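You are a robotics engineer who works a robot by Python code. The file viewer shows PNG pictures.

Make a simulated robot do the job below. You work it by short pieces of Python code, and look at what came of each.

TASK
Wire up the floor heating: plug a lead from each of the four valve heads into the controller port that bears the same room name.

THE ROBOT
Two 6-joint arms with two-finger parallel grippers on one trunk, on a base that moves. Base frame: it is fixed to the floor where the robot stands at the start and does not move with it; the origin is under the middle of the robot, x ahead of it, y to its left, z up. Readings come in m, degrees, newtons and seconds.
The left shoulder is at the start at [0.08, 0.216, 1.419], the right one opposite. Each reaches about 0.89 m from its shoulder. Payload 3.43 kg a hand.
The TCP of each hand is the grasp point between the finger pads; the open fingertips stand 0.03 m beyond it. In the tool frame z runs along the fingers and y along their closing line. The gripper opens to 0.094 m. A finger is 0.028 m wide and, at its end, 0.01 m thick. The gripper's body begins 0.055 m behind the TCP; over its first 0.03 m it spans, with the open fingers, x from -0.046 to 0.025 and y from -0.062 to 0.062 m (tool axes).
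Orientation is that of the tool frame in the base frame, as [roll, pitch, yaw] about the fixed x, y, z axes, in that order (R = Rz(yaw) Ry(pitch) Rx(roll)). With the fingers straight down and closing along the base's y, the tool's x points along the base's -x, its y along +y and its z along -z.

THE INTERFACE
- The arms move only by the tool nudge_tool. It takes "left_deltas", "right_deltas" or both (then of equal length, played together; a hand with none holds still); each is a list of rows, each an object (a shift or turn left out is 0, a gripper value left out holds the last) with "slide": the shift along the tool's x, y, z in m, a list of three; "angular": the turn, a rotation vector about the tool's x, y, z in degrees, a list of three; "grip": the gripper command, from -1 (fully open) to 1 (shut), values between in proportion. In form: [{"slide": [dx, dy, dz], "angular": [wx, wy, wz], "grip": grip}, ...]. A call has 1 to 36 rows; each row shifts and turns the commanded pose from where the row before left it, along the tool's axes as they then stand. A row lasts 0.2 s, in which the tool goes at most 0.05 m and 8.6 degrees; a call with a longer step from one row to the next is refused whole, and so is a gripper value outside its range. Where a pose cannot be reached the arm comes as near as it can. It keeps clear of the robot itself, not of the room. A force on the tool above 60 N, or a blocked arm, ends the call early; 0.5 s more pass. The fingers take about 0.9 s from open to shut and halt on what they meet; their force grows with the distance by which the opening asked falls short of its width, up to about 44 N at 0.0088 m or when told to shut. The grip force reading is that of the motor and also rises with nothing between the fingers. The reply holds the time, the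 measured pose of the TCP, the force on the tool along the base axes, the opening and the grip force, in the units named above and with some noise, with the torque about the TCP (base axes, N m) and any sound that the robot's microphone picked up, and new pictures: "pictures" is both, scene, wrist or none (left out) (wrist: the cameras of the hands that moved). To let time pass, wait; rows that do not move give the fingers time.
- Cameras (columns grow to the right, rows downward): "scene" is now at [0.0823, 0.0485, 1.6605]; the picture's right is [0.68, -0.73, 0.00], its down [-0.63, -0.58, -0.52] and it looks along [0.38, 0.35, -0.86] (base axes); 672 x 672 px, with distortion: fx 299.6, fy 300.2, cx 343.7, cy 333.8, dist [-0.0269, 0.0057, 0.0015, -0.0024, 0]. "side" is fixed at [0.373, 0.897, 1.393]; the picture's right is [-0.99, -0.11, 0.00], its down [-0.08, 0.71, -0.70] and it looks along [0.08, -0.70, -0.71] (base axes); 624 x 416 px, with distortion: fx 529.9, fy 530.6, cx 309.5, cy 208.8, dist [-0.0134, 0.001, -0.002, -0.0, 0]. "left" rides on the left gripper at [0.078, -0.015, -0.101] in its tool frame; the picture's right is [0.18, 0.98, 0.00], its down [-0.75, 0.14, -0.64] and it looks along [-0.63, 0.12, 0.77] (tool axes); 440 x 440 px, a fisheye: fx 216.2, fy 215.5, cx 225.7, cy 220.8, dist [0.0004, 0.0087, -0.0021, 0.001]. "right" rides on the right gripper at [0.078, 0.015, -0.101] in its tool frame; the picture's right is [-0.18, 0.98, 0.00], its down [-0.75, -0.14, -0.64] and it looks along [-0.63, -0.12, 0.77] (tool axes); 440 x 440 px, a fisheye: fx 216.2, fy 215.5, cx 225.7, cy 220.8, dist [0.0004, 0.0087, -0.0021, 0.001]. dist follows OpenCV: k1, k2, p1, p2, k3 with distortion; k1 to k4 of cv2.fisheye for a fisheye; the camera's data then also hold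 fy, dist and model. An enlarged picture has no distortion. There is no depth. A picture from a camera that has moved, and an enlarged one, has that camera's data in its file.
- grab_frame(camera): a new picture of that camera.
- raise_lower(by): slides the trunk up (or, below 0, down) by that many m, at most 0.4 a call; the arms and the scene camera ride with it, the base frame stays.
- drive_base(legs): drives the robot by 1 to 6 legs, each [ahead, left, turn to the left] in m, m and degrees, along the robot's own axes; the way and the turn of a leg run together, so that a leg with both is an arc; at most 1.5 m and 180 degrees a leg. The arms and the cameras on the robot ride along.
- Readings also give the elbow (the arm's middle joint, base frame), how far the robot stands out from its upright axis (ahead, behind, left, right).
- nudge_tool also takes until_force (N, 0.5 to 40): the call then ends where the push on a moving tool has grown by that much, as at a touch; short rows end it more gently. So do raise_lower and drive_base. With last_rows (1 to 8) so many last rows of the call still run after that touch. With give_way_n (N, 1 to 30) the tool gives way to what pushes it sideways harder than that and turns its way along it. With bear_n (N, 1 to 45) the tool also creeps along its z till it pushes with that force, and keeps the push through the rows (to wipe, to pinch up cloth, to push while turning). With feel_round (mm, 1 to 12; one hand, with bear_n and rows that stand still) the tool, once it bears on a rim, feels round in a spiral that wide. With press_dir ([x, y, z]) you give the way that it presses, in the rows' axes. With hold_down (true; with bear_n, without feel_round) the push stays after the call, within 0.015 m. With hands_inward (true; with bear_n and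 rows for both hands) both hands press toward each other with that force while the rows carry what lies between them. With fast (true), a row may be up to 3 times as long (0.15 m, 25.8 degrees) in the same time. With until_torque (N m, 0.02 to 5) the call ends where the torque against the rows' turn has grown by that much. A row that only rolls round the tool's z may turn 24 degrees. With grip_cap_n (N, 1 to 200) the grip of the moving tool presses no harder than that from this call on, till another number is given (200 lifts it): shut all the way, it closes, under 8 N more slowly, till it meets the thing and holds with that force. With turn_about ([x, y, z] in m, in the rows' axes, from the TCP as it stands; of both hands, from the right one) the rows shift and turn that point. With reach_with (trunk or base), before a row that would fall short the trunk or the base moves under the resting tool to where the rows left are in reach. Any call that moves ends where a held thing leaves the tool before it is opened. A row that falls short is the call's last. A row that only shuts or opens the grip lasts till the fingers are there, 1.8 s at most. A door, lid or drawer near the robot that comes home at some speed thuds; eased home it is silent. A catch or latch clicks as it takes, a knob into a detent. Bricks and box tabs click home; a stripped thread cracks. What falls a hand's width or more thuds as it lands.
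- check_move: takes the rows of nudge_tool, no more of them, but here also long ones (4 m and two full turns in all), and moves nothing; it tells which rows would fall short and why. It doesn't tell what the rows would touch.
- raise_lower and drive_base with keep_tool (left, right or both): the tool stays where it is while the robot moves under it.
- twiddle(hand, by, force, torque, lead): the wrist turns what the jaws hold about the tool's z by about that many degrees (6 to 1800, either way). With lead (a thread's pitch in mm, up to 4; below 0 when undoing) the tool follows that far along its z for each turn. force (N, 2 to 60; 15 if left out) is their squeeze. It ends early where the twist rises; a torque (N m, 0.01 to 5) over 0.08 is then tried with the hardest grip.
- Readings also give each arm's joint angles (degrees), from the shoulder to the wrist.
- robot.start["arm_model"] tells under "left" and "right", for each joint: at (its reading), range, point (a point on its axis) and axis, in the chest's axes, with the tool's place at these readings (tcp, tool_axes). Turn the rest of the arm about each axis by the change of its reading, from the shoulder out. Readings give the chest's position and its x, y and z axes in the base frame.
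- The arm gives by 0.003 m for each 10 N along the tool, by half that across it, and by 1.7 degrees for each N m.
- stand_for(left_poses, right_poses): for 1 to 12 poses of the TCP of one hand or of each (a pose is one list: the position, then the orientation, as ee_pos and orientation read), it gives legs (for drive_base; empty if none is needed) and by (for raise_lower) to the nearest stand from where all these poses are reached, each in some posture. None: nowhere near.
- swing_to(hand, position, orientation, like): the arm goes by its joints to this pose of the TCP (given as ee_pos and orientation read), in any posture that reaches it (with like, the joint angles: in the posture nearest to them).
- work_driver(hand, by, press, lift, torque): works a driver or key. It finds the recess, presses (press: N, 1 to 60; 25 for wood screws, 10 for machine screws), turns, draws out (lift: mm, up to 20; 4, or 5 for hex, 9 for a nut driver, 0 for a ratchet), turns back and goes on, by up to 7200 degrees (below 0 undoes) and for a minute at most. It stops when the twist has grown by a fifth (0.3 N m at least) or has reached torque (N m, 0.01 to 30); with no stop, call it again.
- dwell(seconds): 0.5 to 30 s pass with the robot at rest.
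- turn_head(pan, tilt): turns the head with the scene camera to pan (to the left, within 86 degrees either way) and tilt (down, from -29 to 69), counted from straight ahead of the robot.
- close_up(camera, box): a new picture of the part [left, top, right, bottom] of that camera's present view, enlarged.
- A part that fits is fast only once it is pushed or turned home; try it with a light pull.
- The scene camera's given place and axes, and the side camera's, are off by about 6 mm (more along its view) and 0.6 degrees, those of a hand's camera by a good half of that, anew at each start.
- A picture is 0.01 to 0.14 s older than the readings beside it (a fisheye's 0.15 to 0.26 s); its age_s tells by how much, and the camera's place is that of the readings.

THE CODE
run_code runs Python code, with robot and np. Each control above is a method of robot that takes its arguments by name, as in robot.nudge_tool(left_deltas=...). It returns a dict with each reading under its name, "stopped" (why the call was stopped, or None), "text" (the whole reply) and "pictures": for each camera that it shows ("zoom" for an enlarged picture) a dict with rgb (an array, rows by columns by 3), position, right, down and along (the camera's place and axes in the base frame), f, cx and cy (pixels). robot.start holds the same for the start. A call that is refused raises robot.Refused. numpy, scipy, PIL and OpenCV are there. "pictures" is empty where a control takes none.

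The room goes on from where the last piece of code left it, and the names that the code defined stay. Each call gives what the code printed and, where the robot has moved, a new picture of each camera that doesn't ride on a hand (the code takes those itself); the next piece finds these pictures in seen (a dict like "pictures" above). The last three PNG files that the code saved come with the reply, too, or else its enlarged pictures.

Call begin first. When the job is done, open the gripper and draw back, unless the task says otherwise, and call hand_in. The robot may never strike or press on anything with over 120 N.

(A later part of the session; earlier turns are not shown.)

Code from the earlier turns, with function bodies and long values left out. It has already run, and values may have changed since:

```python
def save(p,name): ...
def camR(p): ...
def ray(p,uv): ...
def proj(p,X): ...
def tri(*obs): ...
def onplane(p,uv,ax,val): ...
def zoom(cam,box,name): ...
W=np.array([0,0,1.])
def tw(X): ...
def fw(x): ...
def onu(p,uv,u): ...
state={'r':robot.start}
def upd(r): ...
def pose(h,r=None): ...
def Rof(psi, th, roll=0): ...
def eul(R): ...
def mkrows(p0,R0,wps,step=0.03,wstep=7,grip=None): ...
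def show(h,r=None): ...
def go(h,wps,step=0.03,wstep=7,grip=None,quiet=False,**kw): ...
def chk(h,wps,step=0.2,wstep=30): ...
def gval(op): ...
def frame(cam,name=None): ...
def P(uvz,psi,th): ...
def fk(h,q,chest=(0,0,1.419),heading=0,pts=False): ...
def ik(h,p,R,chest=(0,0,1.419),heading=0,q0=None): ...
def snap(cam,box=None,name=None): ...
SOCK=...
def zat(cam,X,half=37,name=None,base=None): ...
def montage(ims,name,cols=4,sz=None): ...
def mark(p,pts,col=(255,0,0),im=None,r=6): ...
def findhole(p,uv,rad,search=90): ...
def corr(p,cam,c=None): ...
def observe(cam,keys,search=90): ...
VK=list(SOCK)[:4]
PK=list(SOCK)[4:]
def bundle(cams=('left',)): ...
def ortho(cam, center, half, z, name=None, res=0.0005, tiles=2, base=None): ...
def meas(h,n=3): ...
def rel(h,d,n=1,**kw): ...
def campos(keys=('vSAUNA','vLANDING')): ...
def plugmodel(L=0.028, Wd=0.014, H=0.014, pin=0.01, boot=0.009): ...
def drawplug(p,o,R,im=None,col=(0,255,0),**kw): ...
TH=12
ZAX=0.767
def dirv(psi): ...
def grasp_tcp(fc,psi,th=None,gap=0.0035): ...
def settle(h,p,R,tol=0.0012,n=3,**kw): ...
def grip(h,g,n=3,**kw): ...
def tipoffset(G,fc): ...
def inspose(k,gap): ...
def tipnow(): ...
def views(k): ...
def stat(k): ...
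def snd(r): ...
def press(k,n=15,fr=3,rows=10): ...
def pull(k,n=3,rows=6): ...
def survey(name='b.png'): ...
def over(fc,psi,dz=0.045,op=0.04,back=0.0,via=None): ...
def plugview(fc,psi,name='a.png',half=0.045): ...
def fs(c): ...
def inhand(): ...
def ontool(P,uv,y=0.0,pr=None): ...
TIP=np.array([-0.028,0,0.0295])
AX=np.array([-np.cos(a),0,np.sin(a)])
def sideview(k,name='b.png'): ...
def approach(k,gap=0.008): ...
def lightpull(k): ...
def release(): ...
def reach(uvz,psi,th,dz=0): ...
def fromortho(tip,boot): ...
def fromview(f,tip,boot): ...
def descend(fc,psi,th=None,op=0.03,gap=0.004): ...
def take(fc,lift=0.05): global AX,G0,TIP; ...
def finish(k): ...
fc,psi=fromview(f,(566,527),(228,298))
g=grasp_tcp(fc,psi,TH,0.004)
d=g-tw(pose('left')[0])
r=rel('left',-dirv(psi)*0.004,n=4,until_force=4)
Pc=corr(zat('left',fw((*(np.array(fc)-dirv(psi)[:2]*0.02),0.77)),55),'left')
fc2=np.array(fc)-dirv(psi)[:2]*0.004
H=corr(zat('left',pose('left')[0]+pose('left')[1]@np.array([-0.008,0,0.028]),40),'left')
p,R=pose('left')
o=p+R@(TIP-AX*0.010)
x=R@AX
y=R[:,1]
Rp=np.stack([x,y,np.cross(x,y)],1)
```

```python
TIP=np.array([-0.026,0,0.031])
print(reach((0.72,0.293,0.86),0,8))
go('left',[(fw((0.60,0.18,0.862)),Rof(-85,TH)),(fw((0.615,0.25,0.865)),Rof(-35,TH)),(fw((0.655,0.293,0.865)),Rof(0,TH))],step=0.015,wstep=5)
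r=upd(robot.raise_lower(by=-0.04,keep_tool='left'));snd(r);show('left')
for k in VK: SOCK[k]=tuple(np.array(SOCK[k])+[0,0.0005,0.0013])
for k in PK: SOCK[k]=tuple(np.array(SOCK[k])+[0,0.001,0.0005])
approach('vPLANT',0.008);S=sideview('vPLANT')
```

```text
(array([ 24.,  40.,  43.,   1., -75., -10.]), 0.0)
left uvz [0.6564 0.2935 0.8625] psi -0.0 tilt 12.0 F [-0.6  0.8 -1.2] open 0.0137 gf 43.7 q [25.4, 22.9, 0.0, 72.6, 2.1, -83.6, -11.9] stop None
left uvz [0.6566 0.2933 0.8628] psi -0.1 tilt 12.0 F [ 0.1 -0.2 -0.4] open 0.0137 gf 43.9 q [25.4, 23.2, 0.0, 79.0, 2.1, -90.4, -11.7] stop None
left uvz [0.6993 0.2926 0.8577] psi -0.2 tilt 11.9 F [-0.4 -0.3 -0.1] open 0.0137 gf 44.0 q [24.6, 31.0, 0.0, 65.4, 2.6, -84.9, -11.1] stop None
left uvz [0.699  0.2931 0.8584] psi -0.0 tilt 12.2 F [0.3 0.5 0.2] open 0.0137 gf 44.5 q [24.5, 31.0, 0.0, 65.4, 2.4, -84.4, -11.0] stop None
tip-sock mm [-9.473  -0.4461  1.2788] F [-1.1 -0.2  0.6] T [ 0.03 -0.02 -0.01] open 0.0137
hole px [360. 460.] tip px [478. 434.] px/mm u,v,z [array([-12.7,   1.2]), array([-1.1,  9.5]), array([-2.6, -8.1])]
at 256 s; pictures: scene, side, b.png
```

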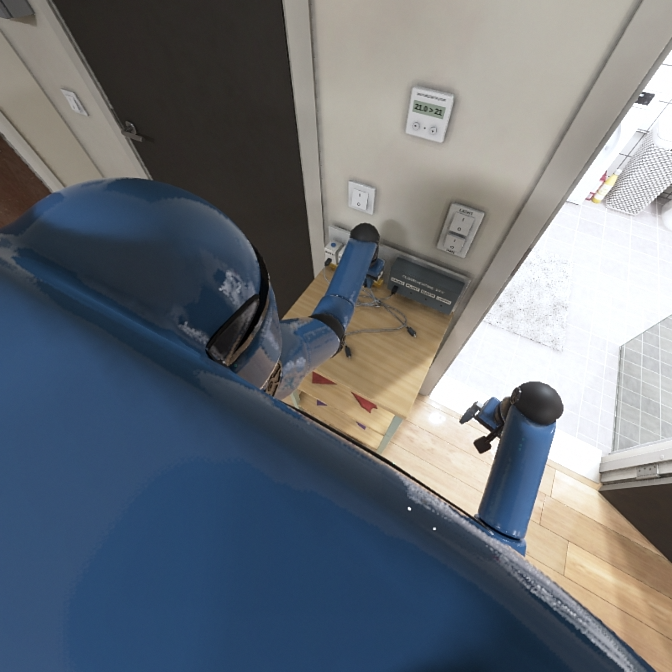

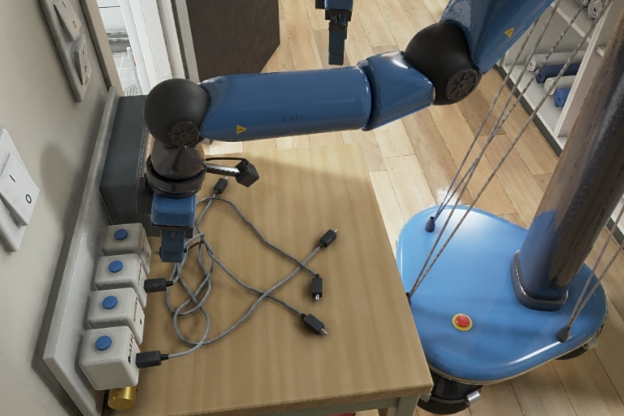

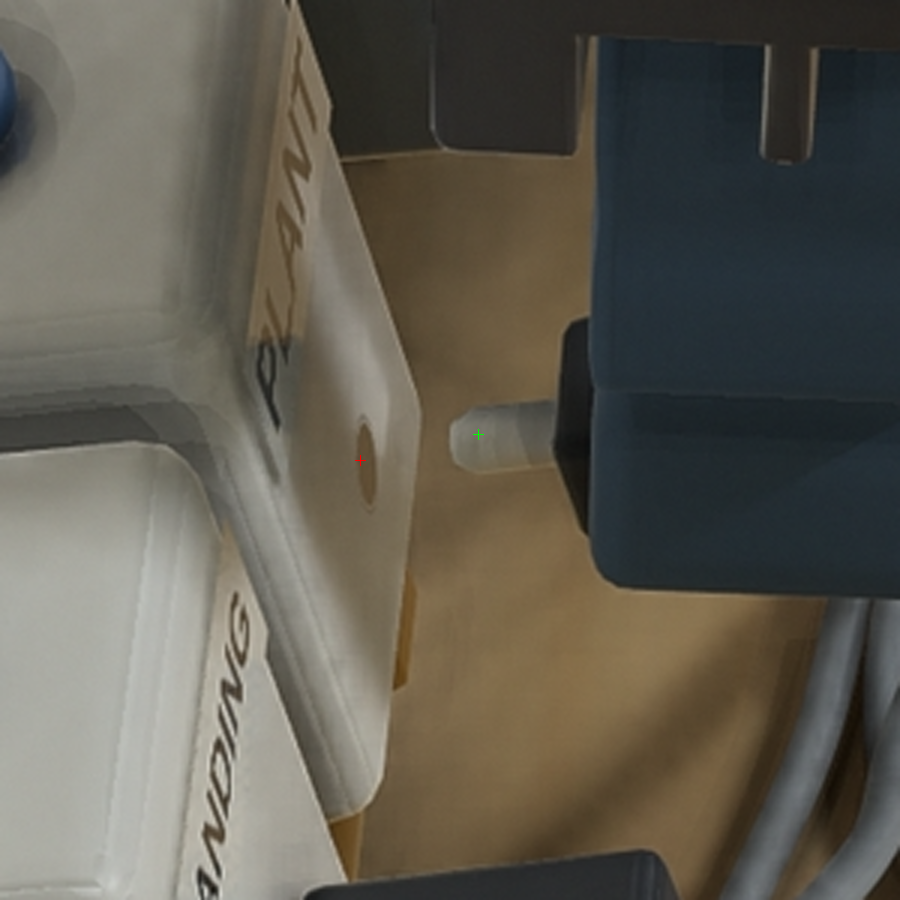

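```python
rel('left',(0,0.0005,-0.0012))
r=rel('left',(0.016,0,0),n=16,until_force=5);snd(r);stat('vPLANT');show('left')
S=sideview('vPLANT')
```

```text
> stopped in row 10 (left hand): the force on the tool changed by as much as was asked; the commanded pose now lies on the row's line, as far along as the tool got
tip-sock mm [-1.7203 -1.8178 -1.577 ] F [-0.5 -0.5 -0.1] T [-0.03  0.04 -0.02] open 0.0137
left uvz [0.7068 0.2917 0.8555] psi -0.0 tilt 12.1 F [-0.5 -0.5 -0.1] open 0.0137 gf 44.1 q [24.3, 32.3, 0.0, 62.8, 2.4, -83.2, -10.9] stop None
hole px [360. 460.] tip px [388. 454.] px/mm u,v,z [array([-12.7,   1.2]), array([-1.1,  9.5]), array([-2.6, -8.1])]
at 260 s; pictures: scene, side, b.png
```

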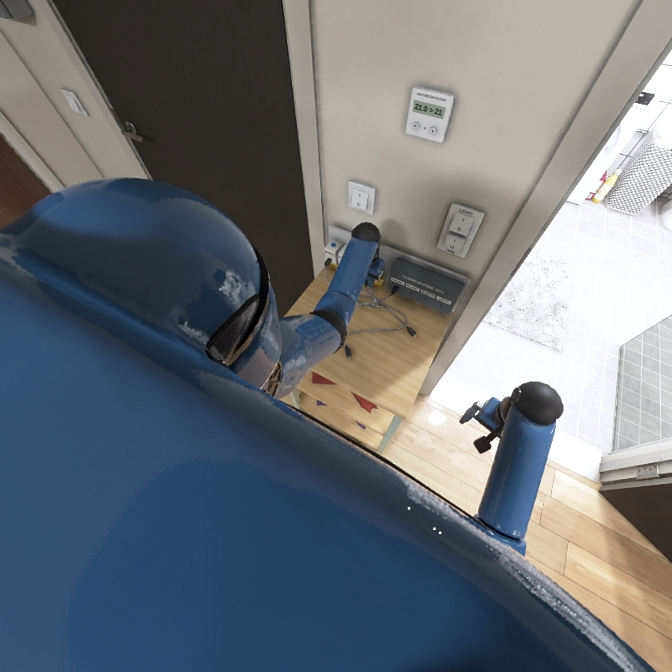

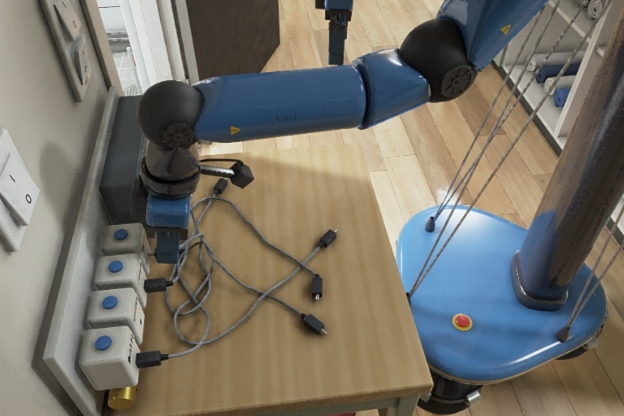

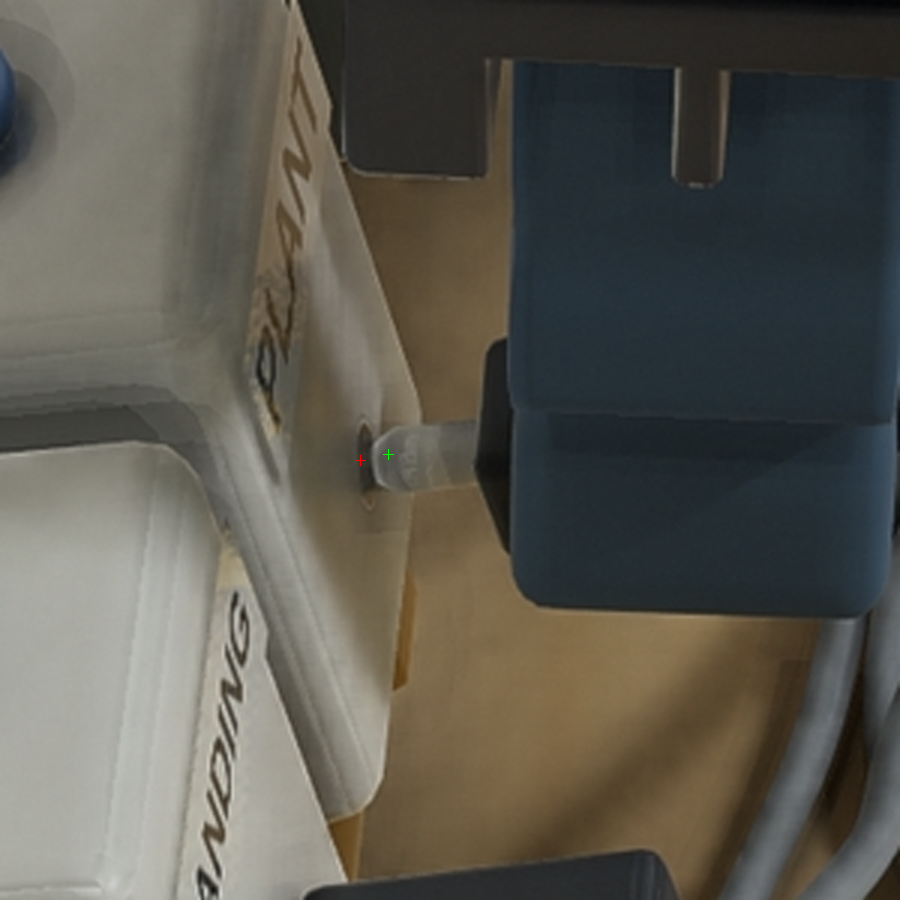

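```python
rel('left',(-0.0005,0.0015,0.0012))
r=rel('left',(0.009,0,0),n=10,until_force=5);snd(r);stat('vPLANT');show('left')
S=sideview('vPLANT')
```

```text
> stopped in row 3 (left hand): the force on the tool changed by as much as was asked; the commanded pose now lies on the row's line, as far along as the tool got
tip-sock mm [-0.7682  0.7503  1.1231] F [-1.5  0.8  1.9] T [ 0.06 -0.05  0.02] open 0.0137
left uvz [0.7078 0.2939 0.8582] psi 0.3 tilt 12.1 F [-1.5  0.8  1.9] open 0.0137 gf 44.0 q [24.4, 32.5, 0.0, 62.8, 2.0, -83.4, -10.6] stop None
hole px [360. 460.] tip px [366. 457.] px/mm u,v,z [array([-12.7,   1.2]), array([-1.1,  9.5]), array([-2.6, -8.1])]
at 262 s; pictures: scene, side, b.png
```

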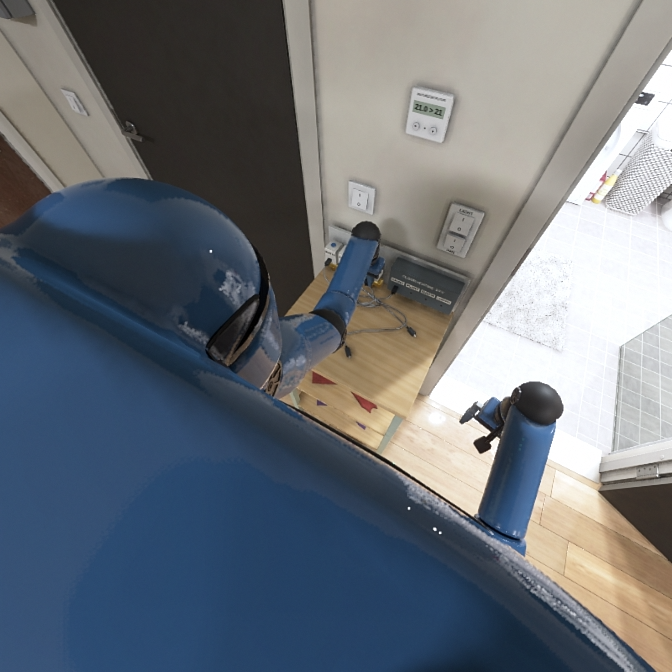

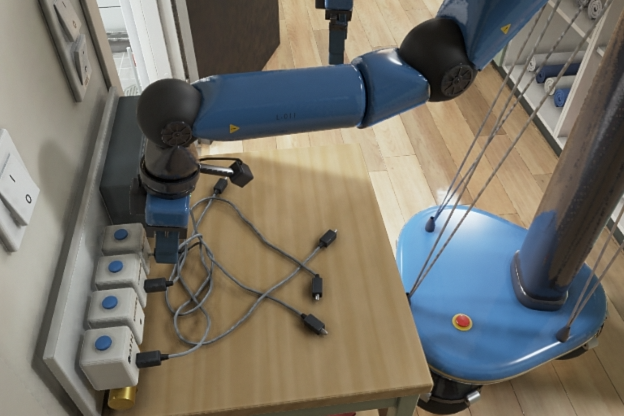

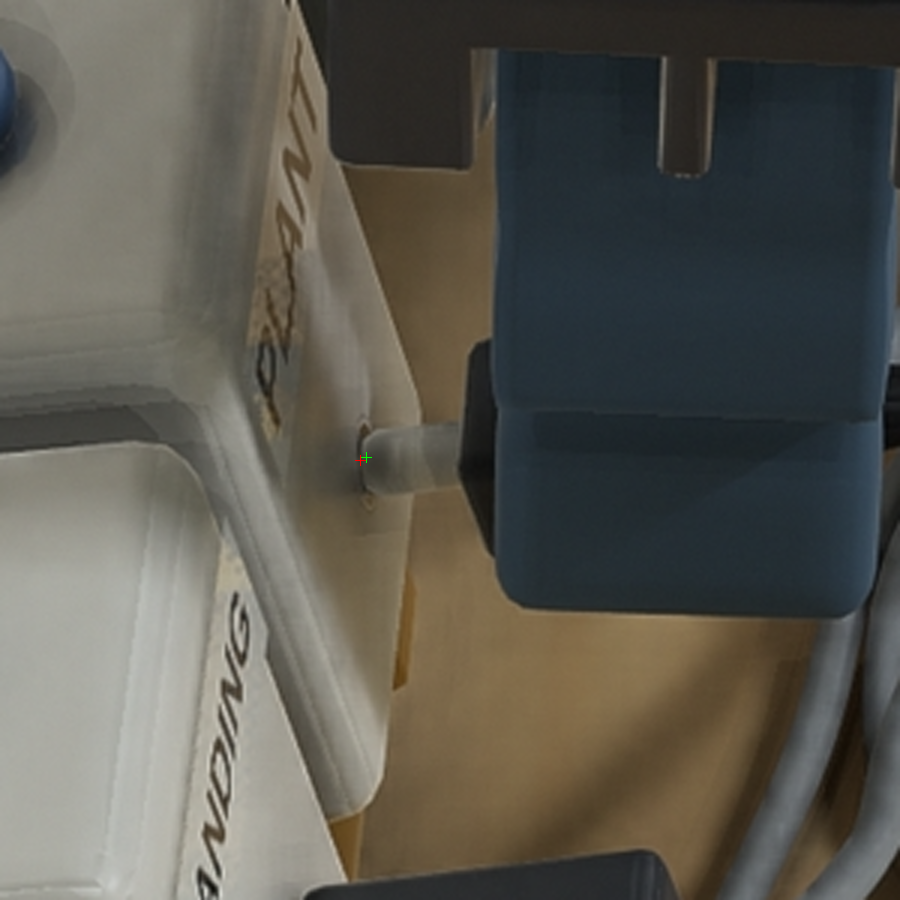

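```python
def finish(k,fr=3):
    r=press(k,n=14,fr=fr);show('left')
    if 'snap' in r['text']:
        lightpull(k)
        if (tw(tipnow())-SOCK[k])[0]>0.004:
            release();survey();sideview(k,'a.png');return True
    sideview(k,'a.png');return False
print(finish('vPLANT'))
```

```text
> the left tool went since the first touch: [0.0078, 0.0024, 0.0029]
  > stopped in row 10 (left hand): it sank and bears again, or is held from two sides; the commanded pose is now the measured one
F [-3.3  1.9  2.1] t 266.1
tip-sock mm [5.1134 0.8704 1.174 ] F [-3.2  0.4  3. ] T [ 0.01 -0.02 -0.01] open 0.0137
left uvz [0.7165 0.2946 0.8615] psi 0.1 tilt 6.0 F [-3.2  0.4  3. ] open 0.0137 gf 44.0 q [24.1, 39.5, 0.0, 51.6, 1.7, -85.3, -10.5] stop None
hole px [360. 460.] tip px [291. 465.] px/mm u,v,z [array([-12.7,   1.2]), array([-1.1,  9.5]), array([-2.6, -8.1])]
False
at 267 s; pictures: scene, side, a.png
```

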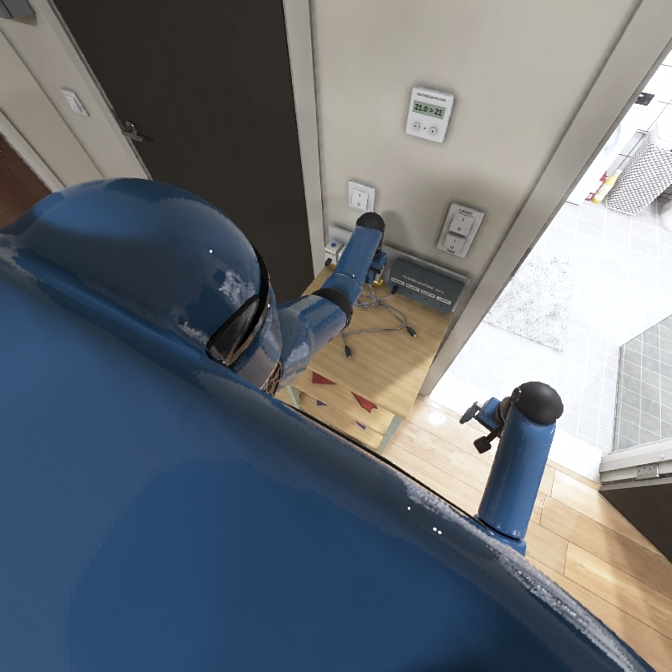

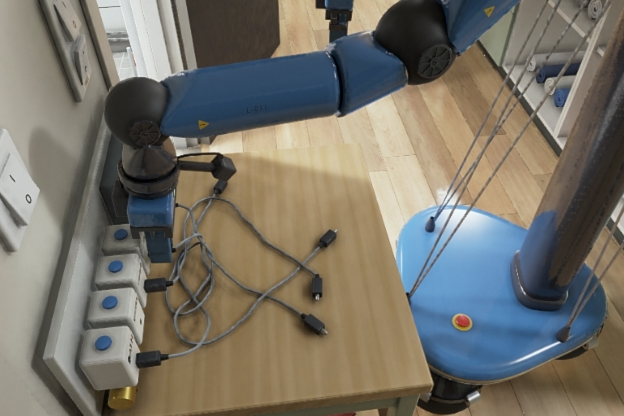

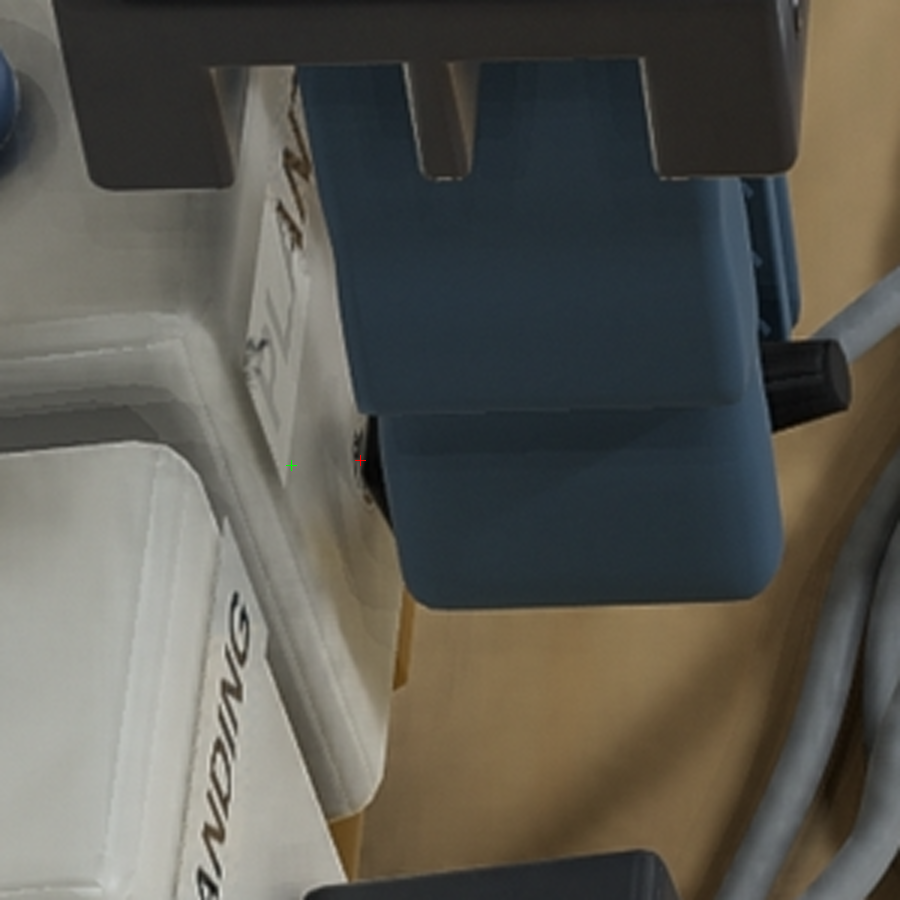

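```python
def level(k,th=None):
    th=np.degrees(np.arctan2(AX[2],-AX[0])) if th is None else th
    p,R=pose('left');piv=p+R@(TIP-AX*0.004);R1=Rof(0,th);p1=piv-R1@(TIP-AX*0.004)
    r=go('left',[(p1,R1)],step=0.001,wstep=0.6,until_force=12);stat(k)
level('vPLANT')
r=rel('left',(0.006,0,0),n=12,until_force=14);snd(r);stat('vPLANT');show('left')
S=sideview('vPLANT')
```

```text
left uvz [0.7143 0.2947 0.8597] psi 0.3 tilt 11.7 F [-5.6 -0.6  4. ] open 0.0137 gf 43.8 q [24.2, 34.3, 0.0, 59.8, 1.9, -82.6, -10.5] stop None
tip-sock mm [5.6684 1.5259 2.4566] F [-5.8 -0.5  2.8] T [-0.02  0.05  0.01] open 0.0137
  > heard: snap
tip-sock mm [ 6.78    1.3168 -0.9647] F [-12.8   0.6   5. ] T [0.03 0.17 0.01] open 0.0137
left uvz [0.7156 0.2945 0.8565] psi 0.3 tilt 11.4 F [-12.8   0.6   5. ] open 0.0137 gf 43.7 q [24.1, 35.3, 0.0, 57.9, 1.8, -82.1, -10.3] stop None
hole px [360. 460.] tip px [275. 488.] px/mm u,v,z [array([-12.7,   1.2]), array([-1.1,  9.5]), array([-2.6, -8.1])]
at 273 s; pictures: scene, side, b.png
```

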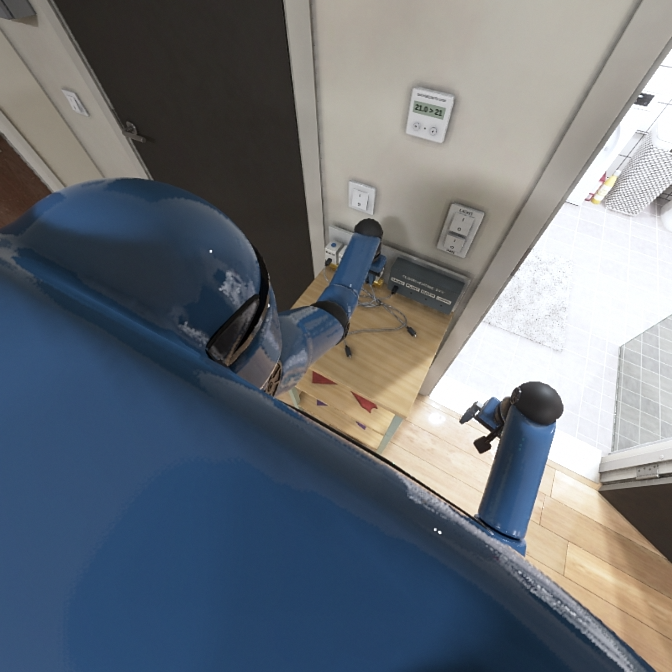

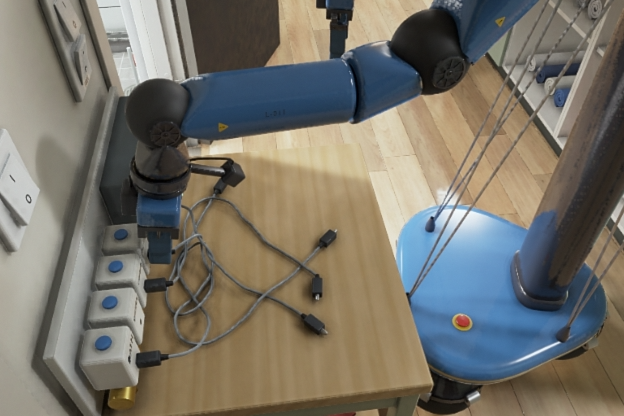

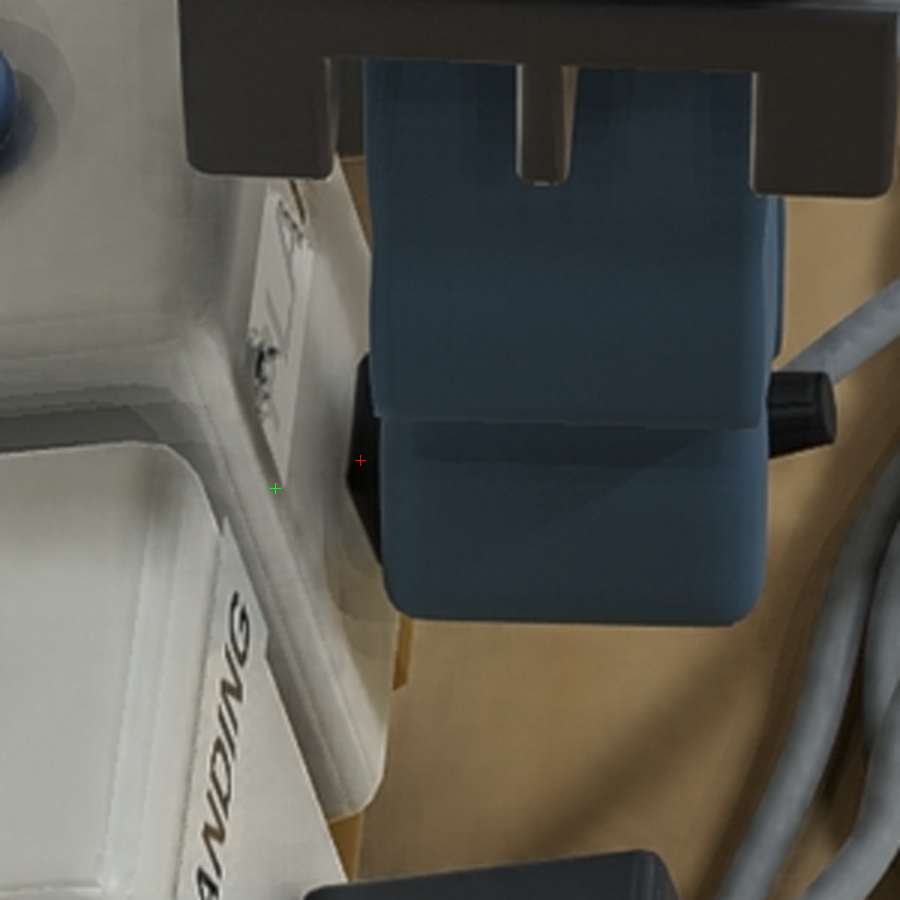

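```python
def lightpull(k):
    f0=tw(state['r']['left_ft_force'])[0]
    r=rel('left',(-0.010,0,0),n=30,until_force=float(np.clip(3.0-f0,2,20)));snd(r);stat(k)
lightpull('vPLANT')
if (tw(tipnow())-SOCK['vPLANT'])[0]>0.004:
    release();survey()
sideview('vPLANT','a.png');
```

```text
tip-sock mm [ 8.4823 -0.3945  1.2465] F [5.7 0.2 0. ] T [ 0.01 -0.14  0.02] open 0.0137
left uvz [0.7167 0.2927 0.8585] psi -0.3 tilt 12.4 F [-0.2 -0.9  0.1] open 0.0319 gf 0.0 q [24.3, 33.9, 0.0, 60.4, 2.2, -82.2, -10.9] stop None
left uvz [0.7022 0.2949 0.9037] psi -0.1 tilt 11.9 F [1.3 0.1 0.6] open 0.0319 gf 0.1 q [24.7, 32.2, 0.0, 71.5, 2.4, -92.0, -10.9] stop None
left uvz [0.6054 0.2482 0.92  ] psi -0.1 tilt 12.3 F [0.4 0.6 0. ] open 0.0937 gf 0.2 q [21.2, 16.0, 0.0, 100.3, 1.7, -104.2, -7.0] stop None
hole px [360. 460.] tip px [1550. -597.] px/mm u,v,z [array([-12.7,   1.2]), array([-1.1,  9.5]), array([-2.6, -8.1])]
at 285 s; pictures: scene, side, b.png, a.png
```

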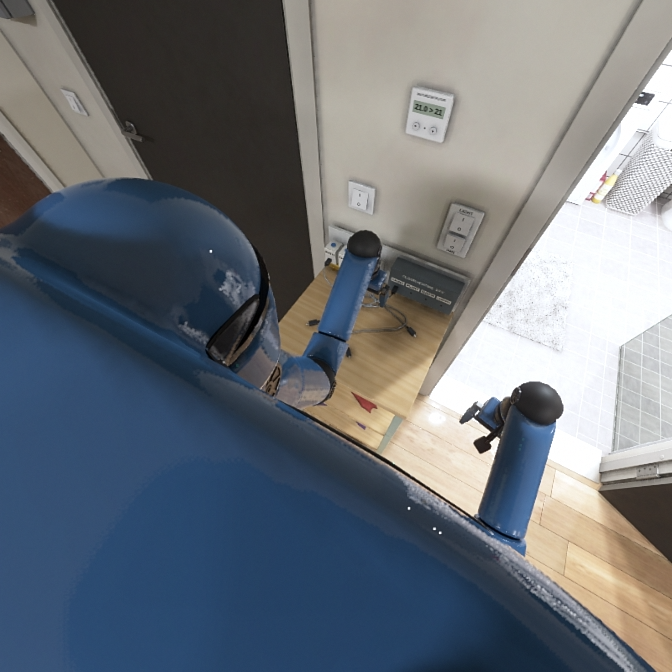

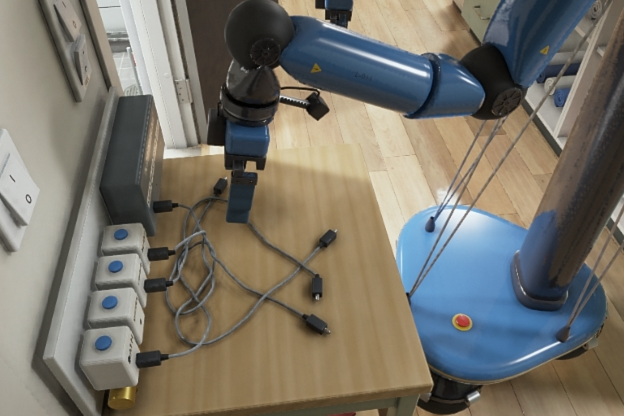

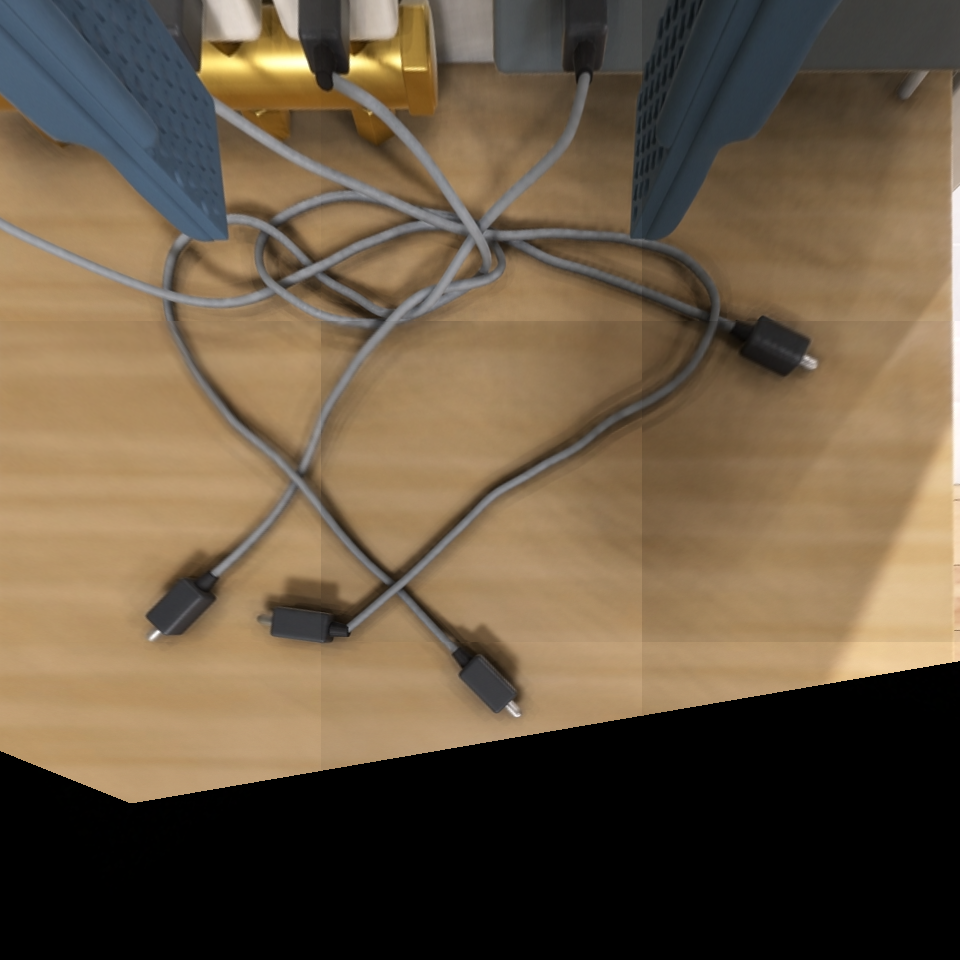

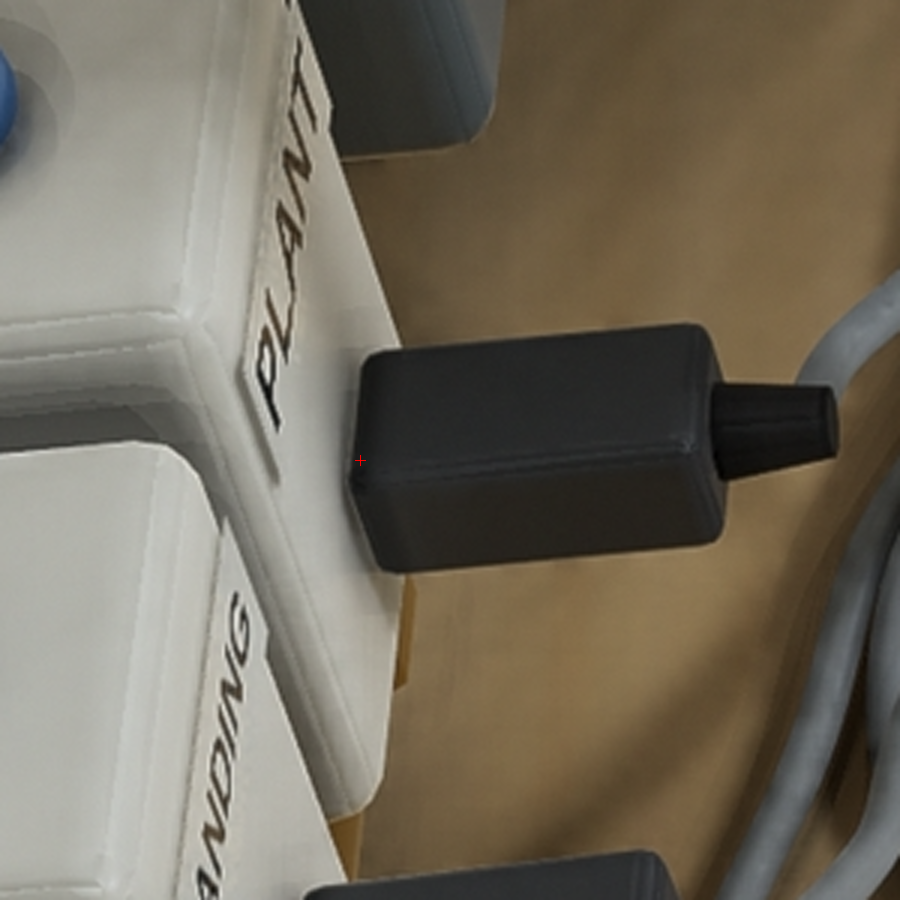

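```python
fc,psi=fromortho((817,365),(733,328));print(fc,psi)
Pa=corr(zat('left',fw((*(fc-dirv(psi)[:2]*0.014),0.767)),37),'left')
print(reach(grasp_tcp(fc,psi)+[0,0,0.09],psi,12),reach(grasp_tcp(fc,psi),psi,12))
go('left',[(fw((0.60,0.2,0.89)),Rof(0,12))])
over(fc,psi)
Pb=corr(zat('left',fw((*(fc-dirv(psi)[:2]*0.014),0.767)),50),'left')
f=plugview(fc,psi,'c.png')
S=corr(zat('side',fw((*(fc-dirv(psi)[:2]*0.014),0.767)),36,'a.png'),'side')
montage([Pa['rgb'],Pb['rgb']],'b.png',2)
```

```text
len 0.04589389937671457
[0.6415 0.0807] -113.77234881136465
(array([   8.,   32.,   68.,   12., -103., -106.]), 0.0) (array([   8.,   34.,   48.,   11.,  -86., -110.]), 0.0)
left uvz [0.5964 0.2014 0.8904] psi 0.0 tilt 11.8 F [-0.2  0.   0.7] open 0.0937 gf 0.0 q [14.7, 13.2, 0.0, 98.4, -0.2, -99.7, -1.2] stop None
left uvz [0.6505 0.1033 0.8398] psi -113.8 tilt 12.2 F [-0.2 -0.3  0.3] open 0.0401 gf 0.1 q [8.5, 31.9, 0.0, 60.3, 11.7, -95.9, -107.8] stop None
at 291 s; pictures: scene, side, c.png, a.png, b.png
```

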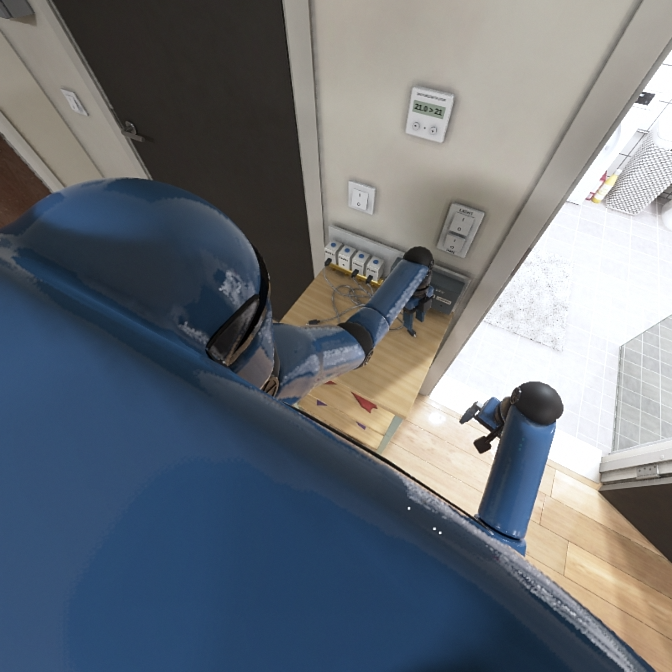

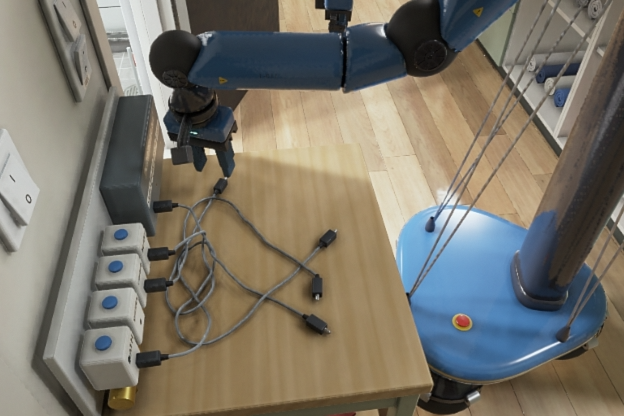

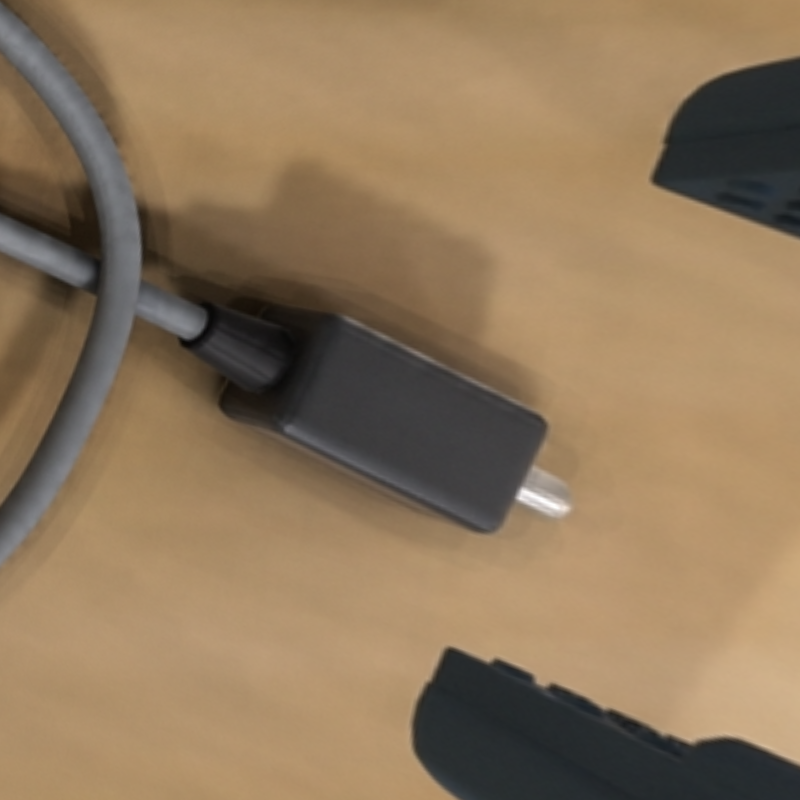

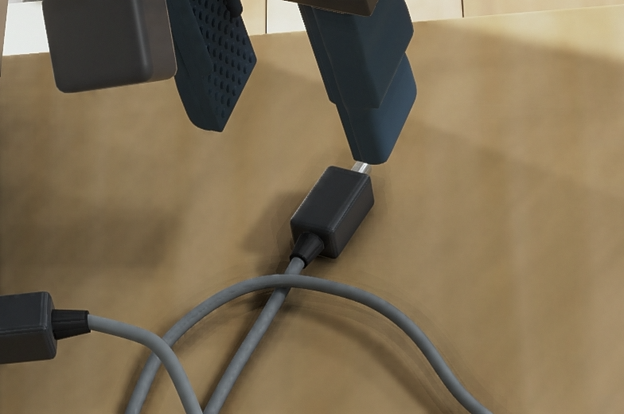

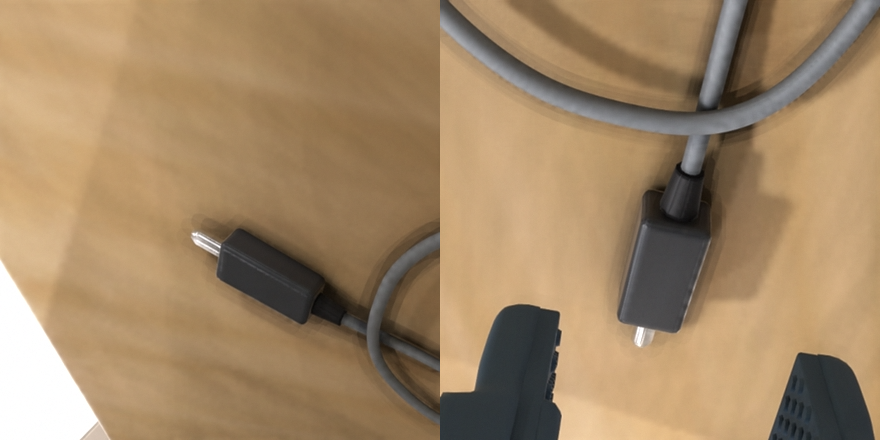

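```python
fc,psi=fromview(f,(570,504),(194,323))
descend(fc,psi,op=0.028);take(fc,lift=0.04)
```

```text
len 0.04694594131817998 fc [0.64   0.0838] psi -115.7053719511918
left uvz [0.6511 0.1052 0.8108] psi -115.9 tilt 12.0 F [-0.2  1.  -0.1] open 0.0281 gf 0.1 q [8.6, 33.2, 0.0, 52.9, 11.1, -90.7, -111.1] stop None
stopped in row 14 (left hand): the force on the tool changed by as much as was asked; the commanded pose now lies on the row's line, as far along as the tool got
left uvz [0.6515 0.1037 0.792 ] psi -115.9 tilt 12.0 F [-0.9 -0.3  0.4] open 0.0281 gf 0.0 q [8.4, 34.3, 0.0, 47.7, 11.1, -86.7, -111.6] stop None
aim [0.6504 0.1054 0.7923]
left uvz [0.6519 0.1027 0.7948] psi -115.9 tilt 12.0 F [0.5 0.9 0.4] open 0.0138 gf 44.1 q [8.4, 34.4, 0.0, 47.9, 11.1, -86.9, -111.5] stop None
front face ahead of TCP 0.022081908543126583 below 0.027900000000000036
[-0.0256  0.0002  0.034 ] [-0.9781  0.0011  0.2079]
left uvz [0.6504 0.1024 0.8334] psi -115.9 tilt 12.0 F [ 0.9 -0.5  0.4] open 0.0138 gf 44.1 q [8.3, 32.4, 0.0, 58.8, 11.1, -95.6, -109.8] stop None
at 300 s; pictures: scene, side, a.png, b.png
```

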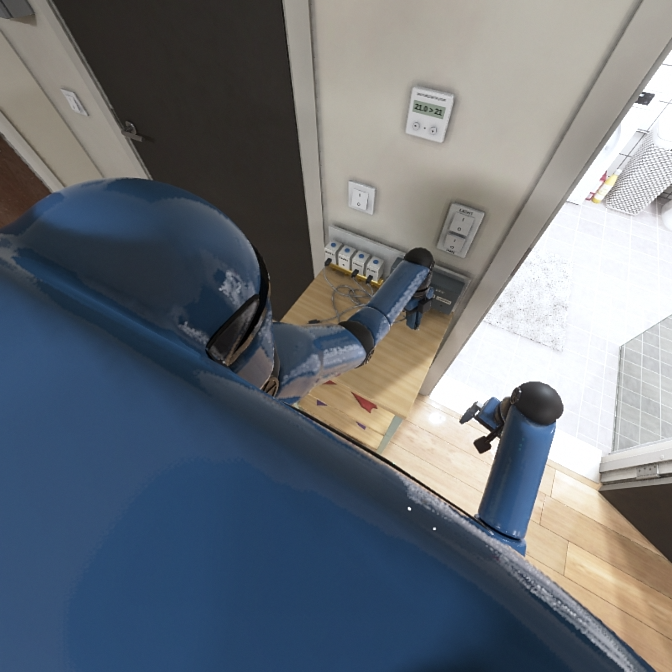

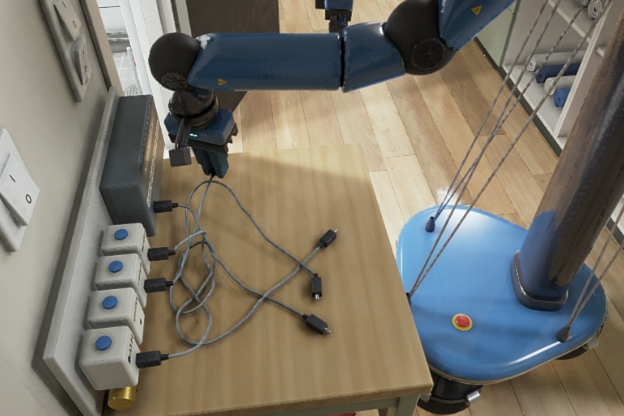

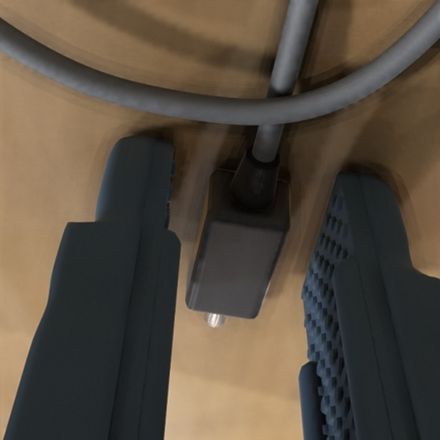

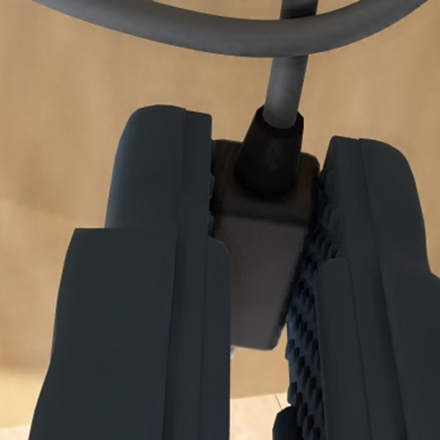

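```python
TIP=np.array([-0.0272,0,0.0313]);AX=np.array([-0.9781,0,0.2079])
go('left',[(fw((0.645,0.105,0.857)),Rof(-100,TH)),(fw((0.645,0.12,0.86)),Rof(-55,TH)),(fw((0.66,0.149,0.86)),Rof(0,TH))],step=0.012,wstep=5)
approach('pPLANT',0.009);S=sideview('pPLANT')
```

```text
left uvz [0.6613 0.1488 0.8585] psi 0.1 tilt 12.2 F [ 0.4 -0.4 -0.1] open 0.0138 gf 44.4 q [8.7, 22.3, 0.0, 79.6, -1.1, -89.7, 5.0] stop None
left uvz [0.6974 0.1489 0.8581] psi 0.0 tilt 12.1 F [ 0.   0.1 -0.7] open 0.0138 gf 44.1 q [9.1, 28.7, 0.0, 69.2, -1.0, -85.7, 4.6] stop None
left uvz [0.697  0.1489 0.8581] psi 0.0 tilt 12.1 F [ 0.6 -0.1  0.1] open 0.0138 gf 43.9 q [9.1, 28.7, 0.0, 69.2, -1.0, -85.7, 4.6] stop None
tip-sock mm [-9.4596 -0.0396  1.3584] F [ 0.3 -0.3 -0.5] T [ 0.   -0.04 -0.06] open 0.0138
hole px [364. 461.] tip px [467. 441.] px/mm u,v,z [array([-11.2,   0.9]), array([-0.8,  7.3]), array([-2.2, -8.1])]
at 308 s; pictures: scene, side, b.png
```

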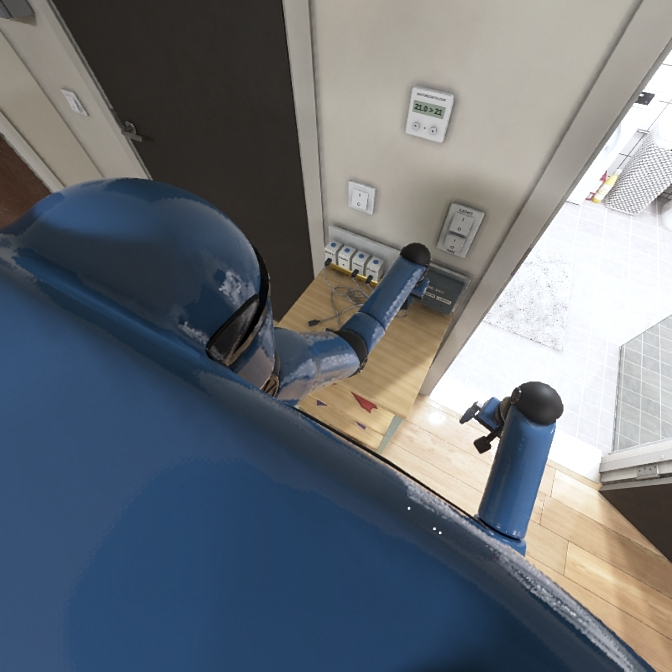

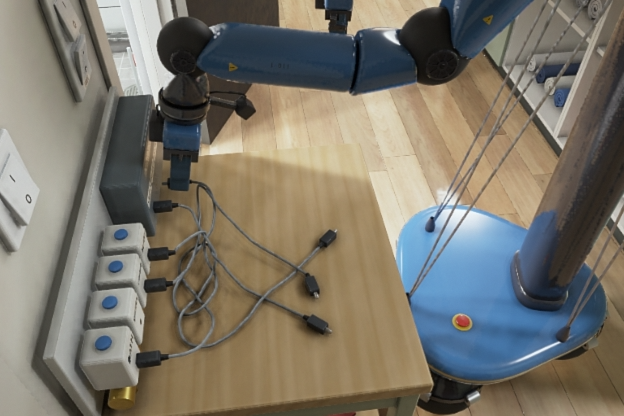

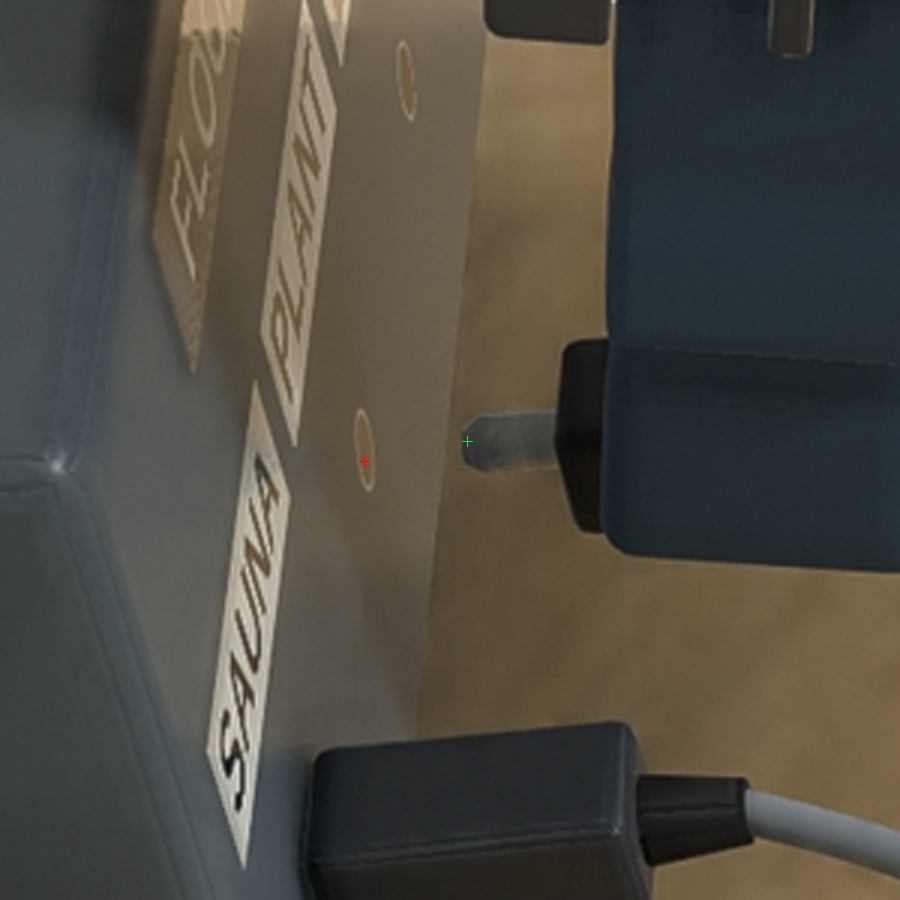

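```python
r=rel('left',(0.018,0.0003,0),n=18,until_force=5);snd(r);stat('pPLANT');show('left')
S=sideview('pPLANT')
```

```text
> stopped in row 14 (left hand): the force on the tool changed by as much as was asked; the commanded pose now lies on the row's line, as far along as the tool got
tip-sock mm [1.5719 0.3685 1.7585] F [-0.4 -2.6  0. ] T [-0.02 -0.01 -0.1 ] open 0.0138
left uvz [0.7083 0.1494 0.859 ] psi -0.1 tilt 12.1 F [-0.4 -2.6  0. ] open 0.0138 gf 43.8 q [9.3, 31.0, 0.0, 65.5, -0.8, -84.2, 4.3] stop None
hole px [364. 461.] tip px [343. 451.] px/mm u,v,z [array([-11.2,   0.9]), array([-0.8,  7.3]), array([-2.2, -8.1])]
at 312 s; pictures: scene, side, b.png
```

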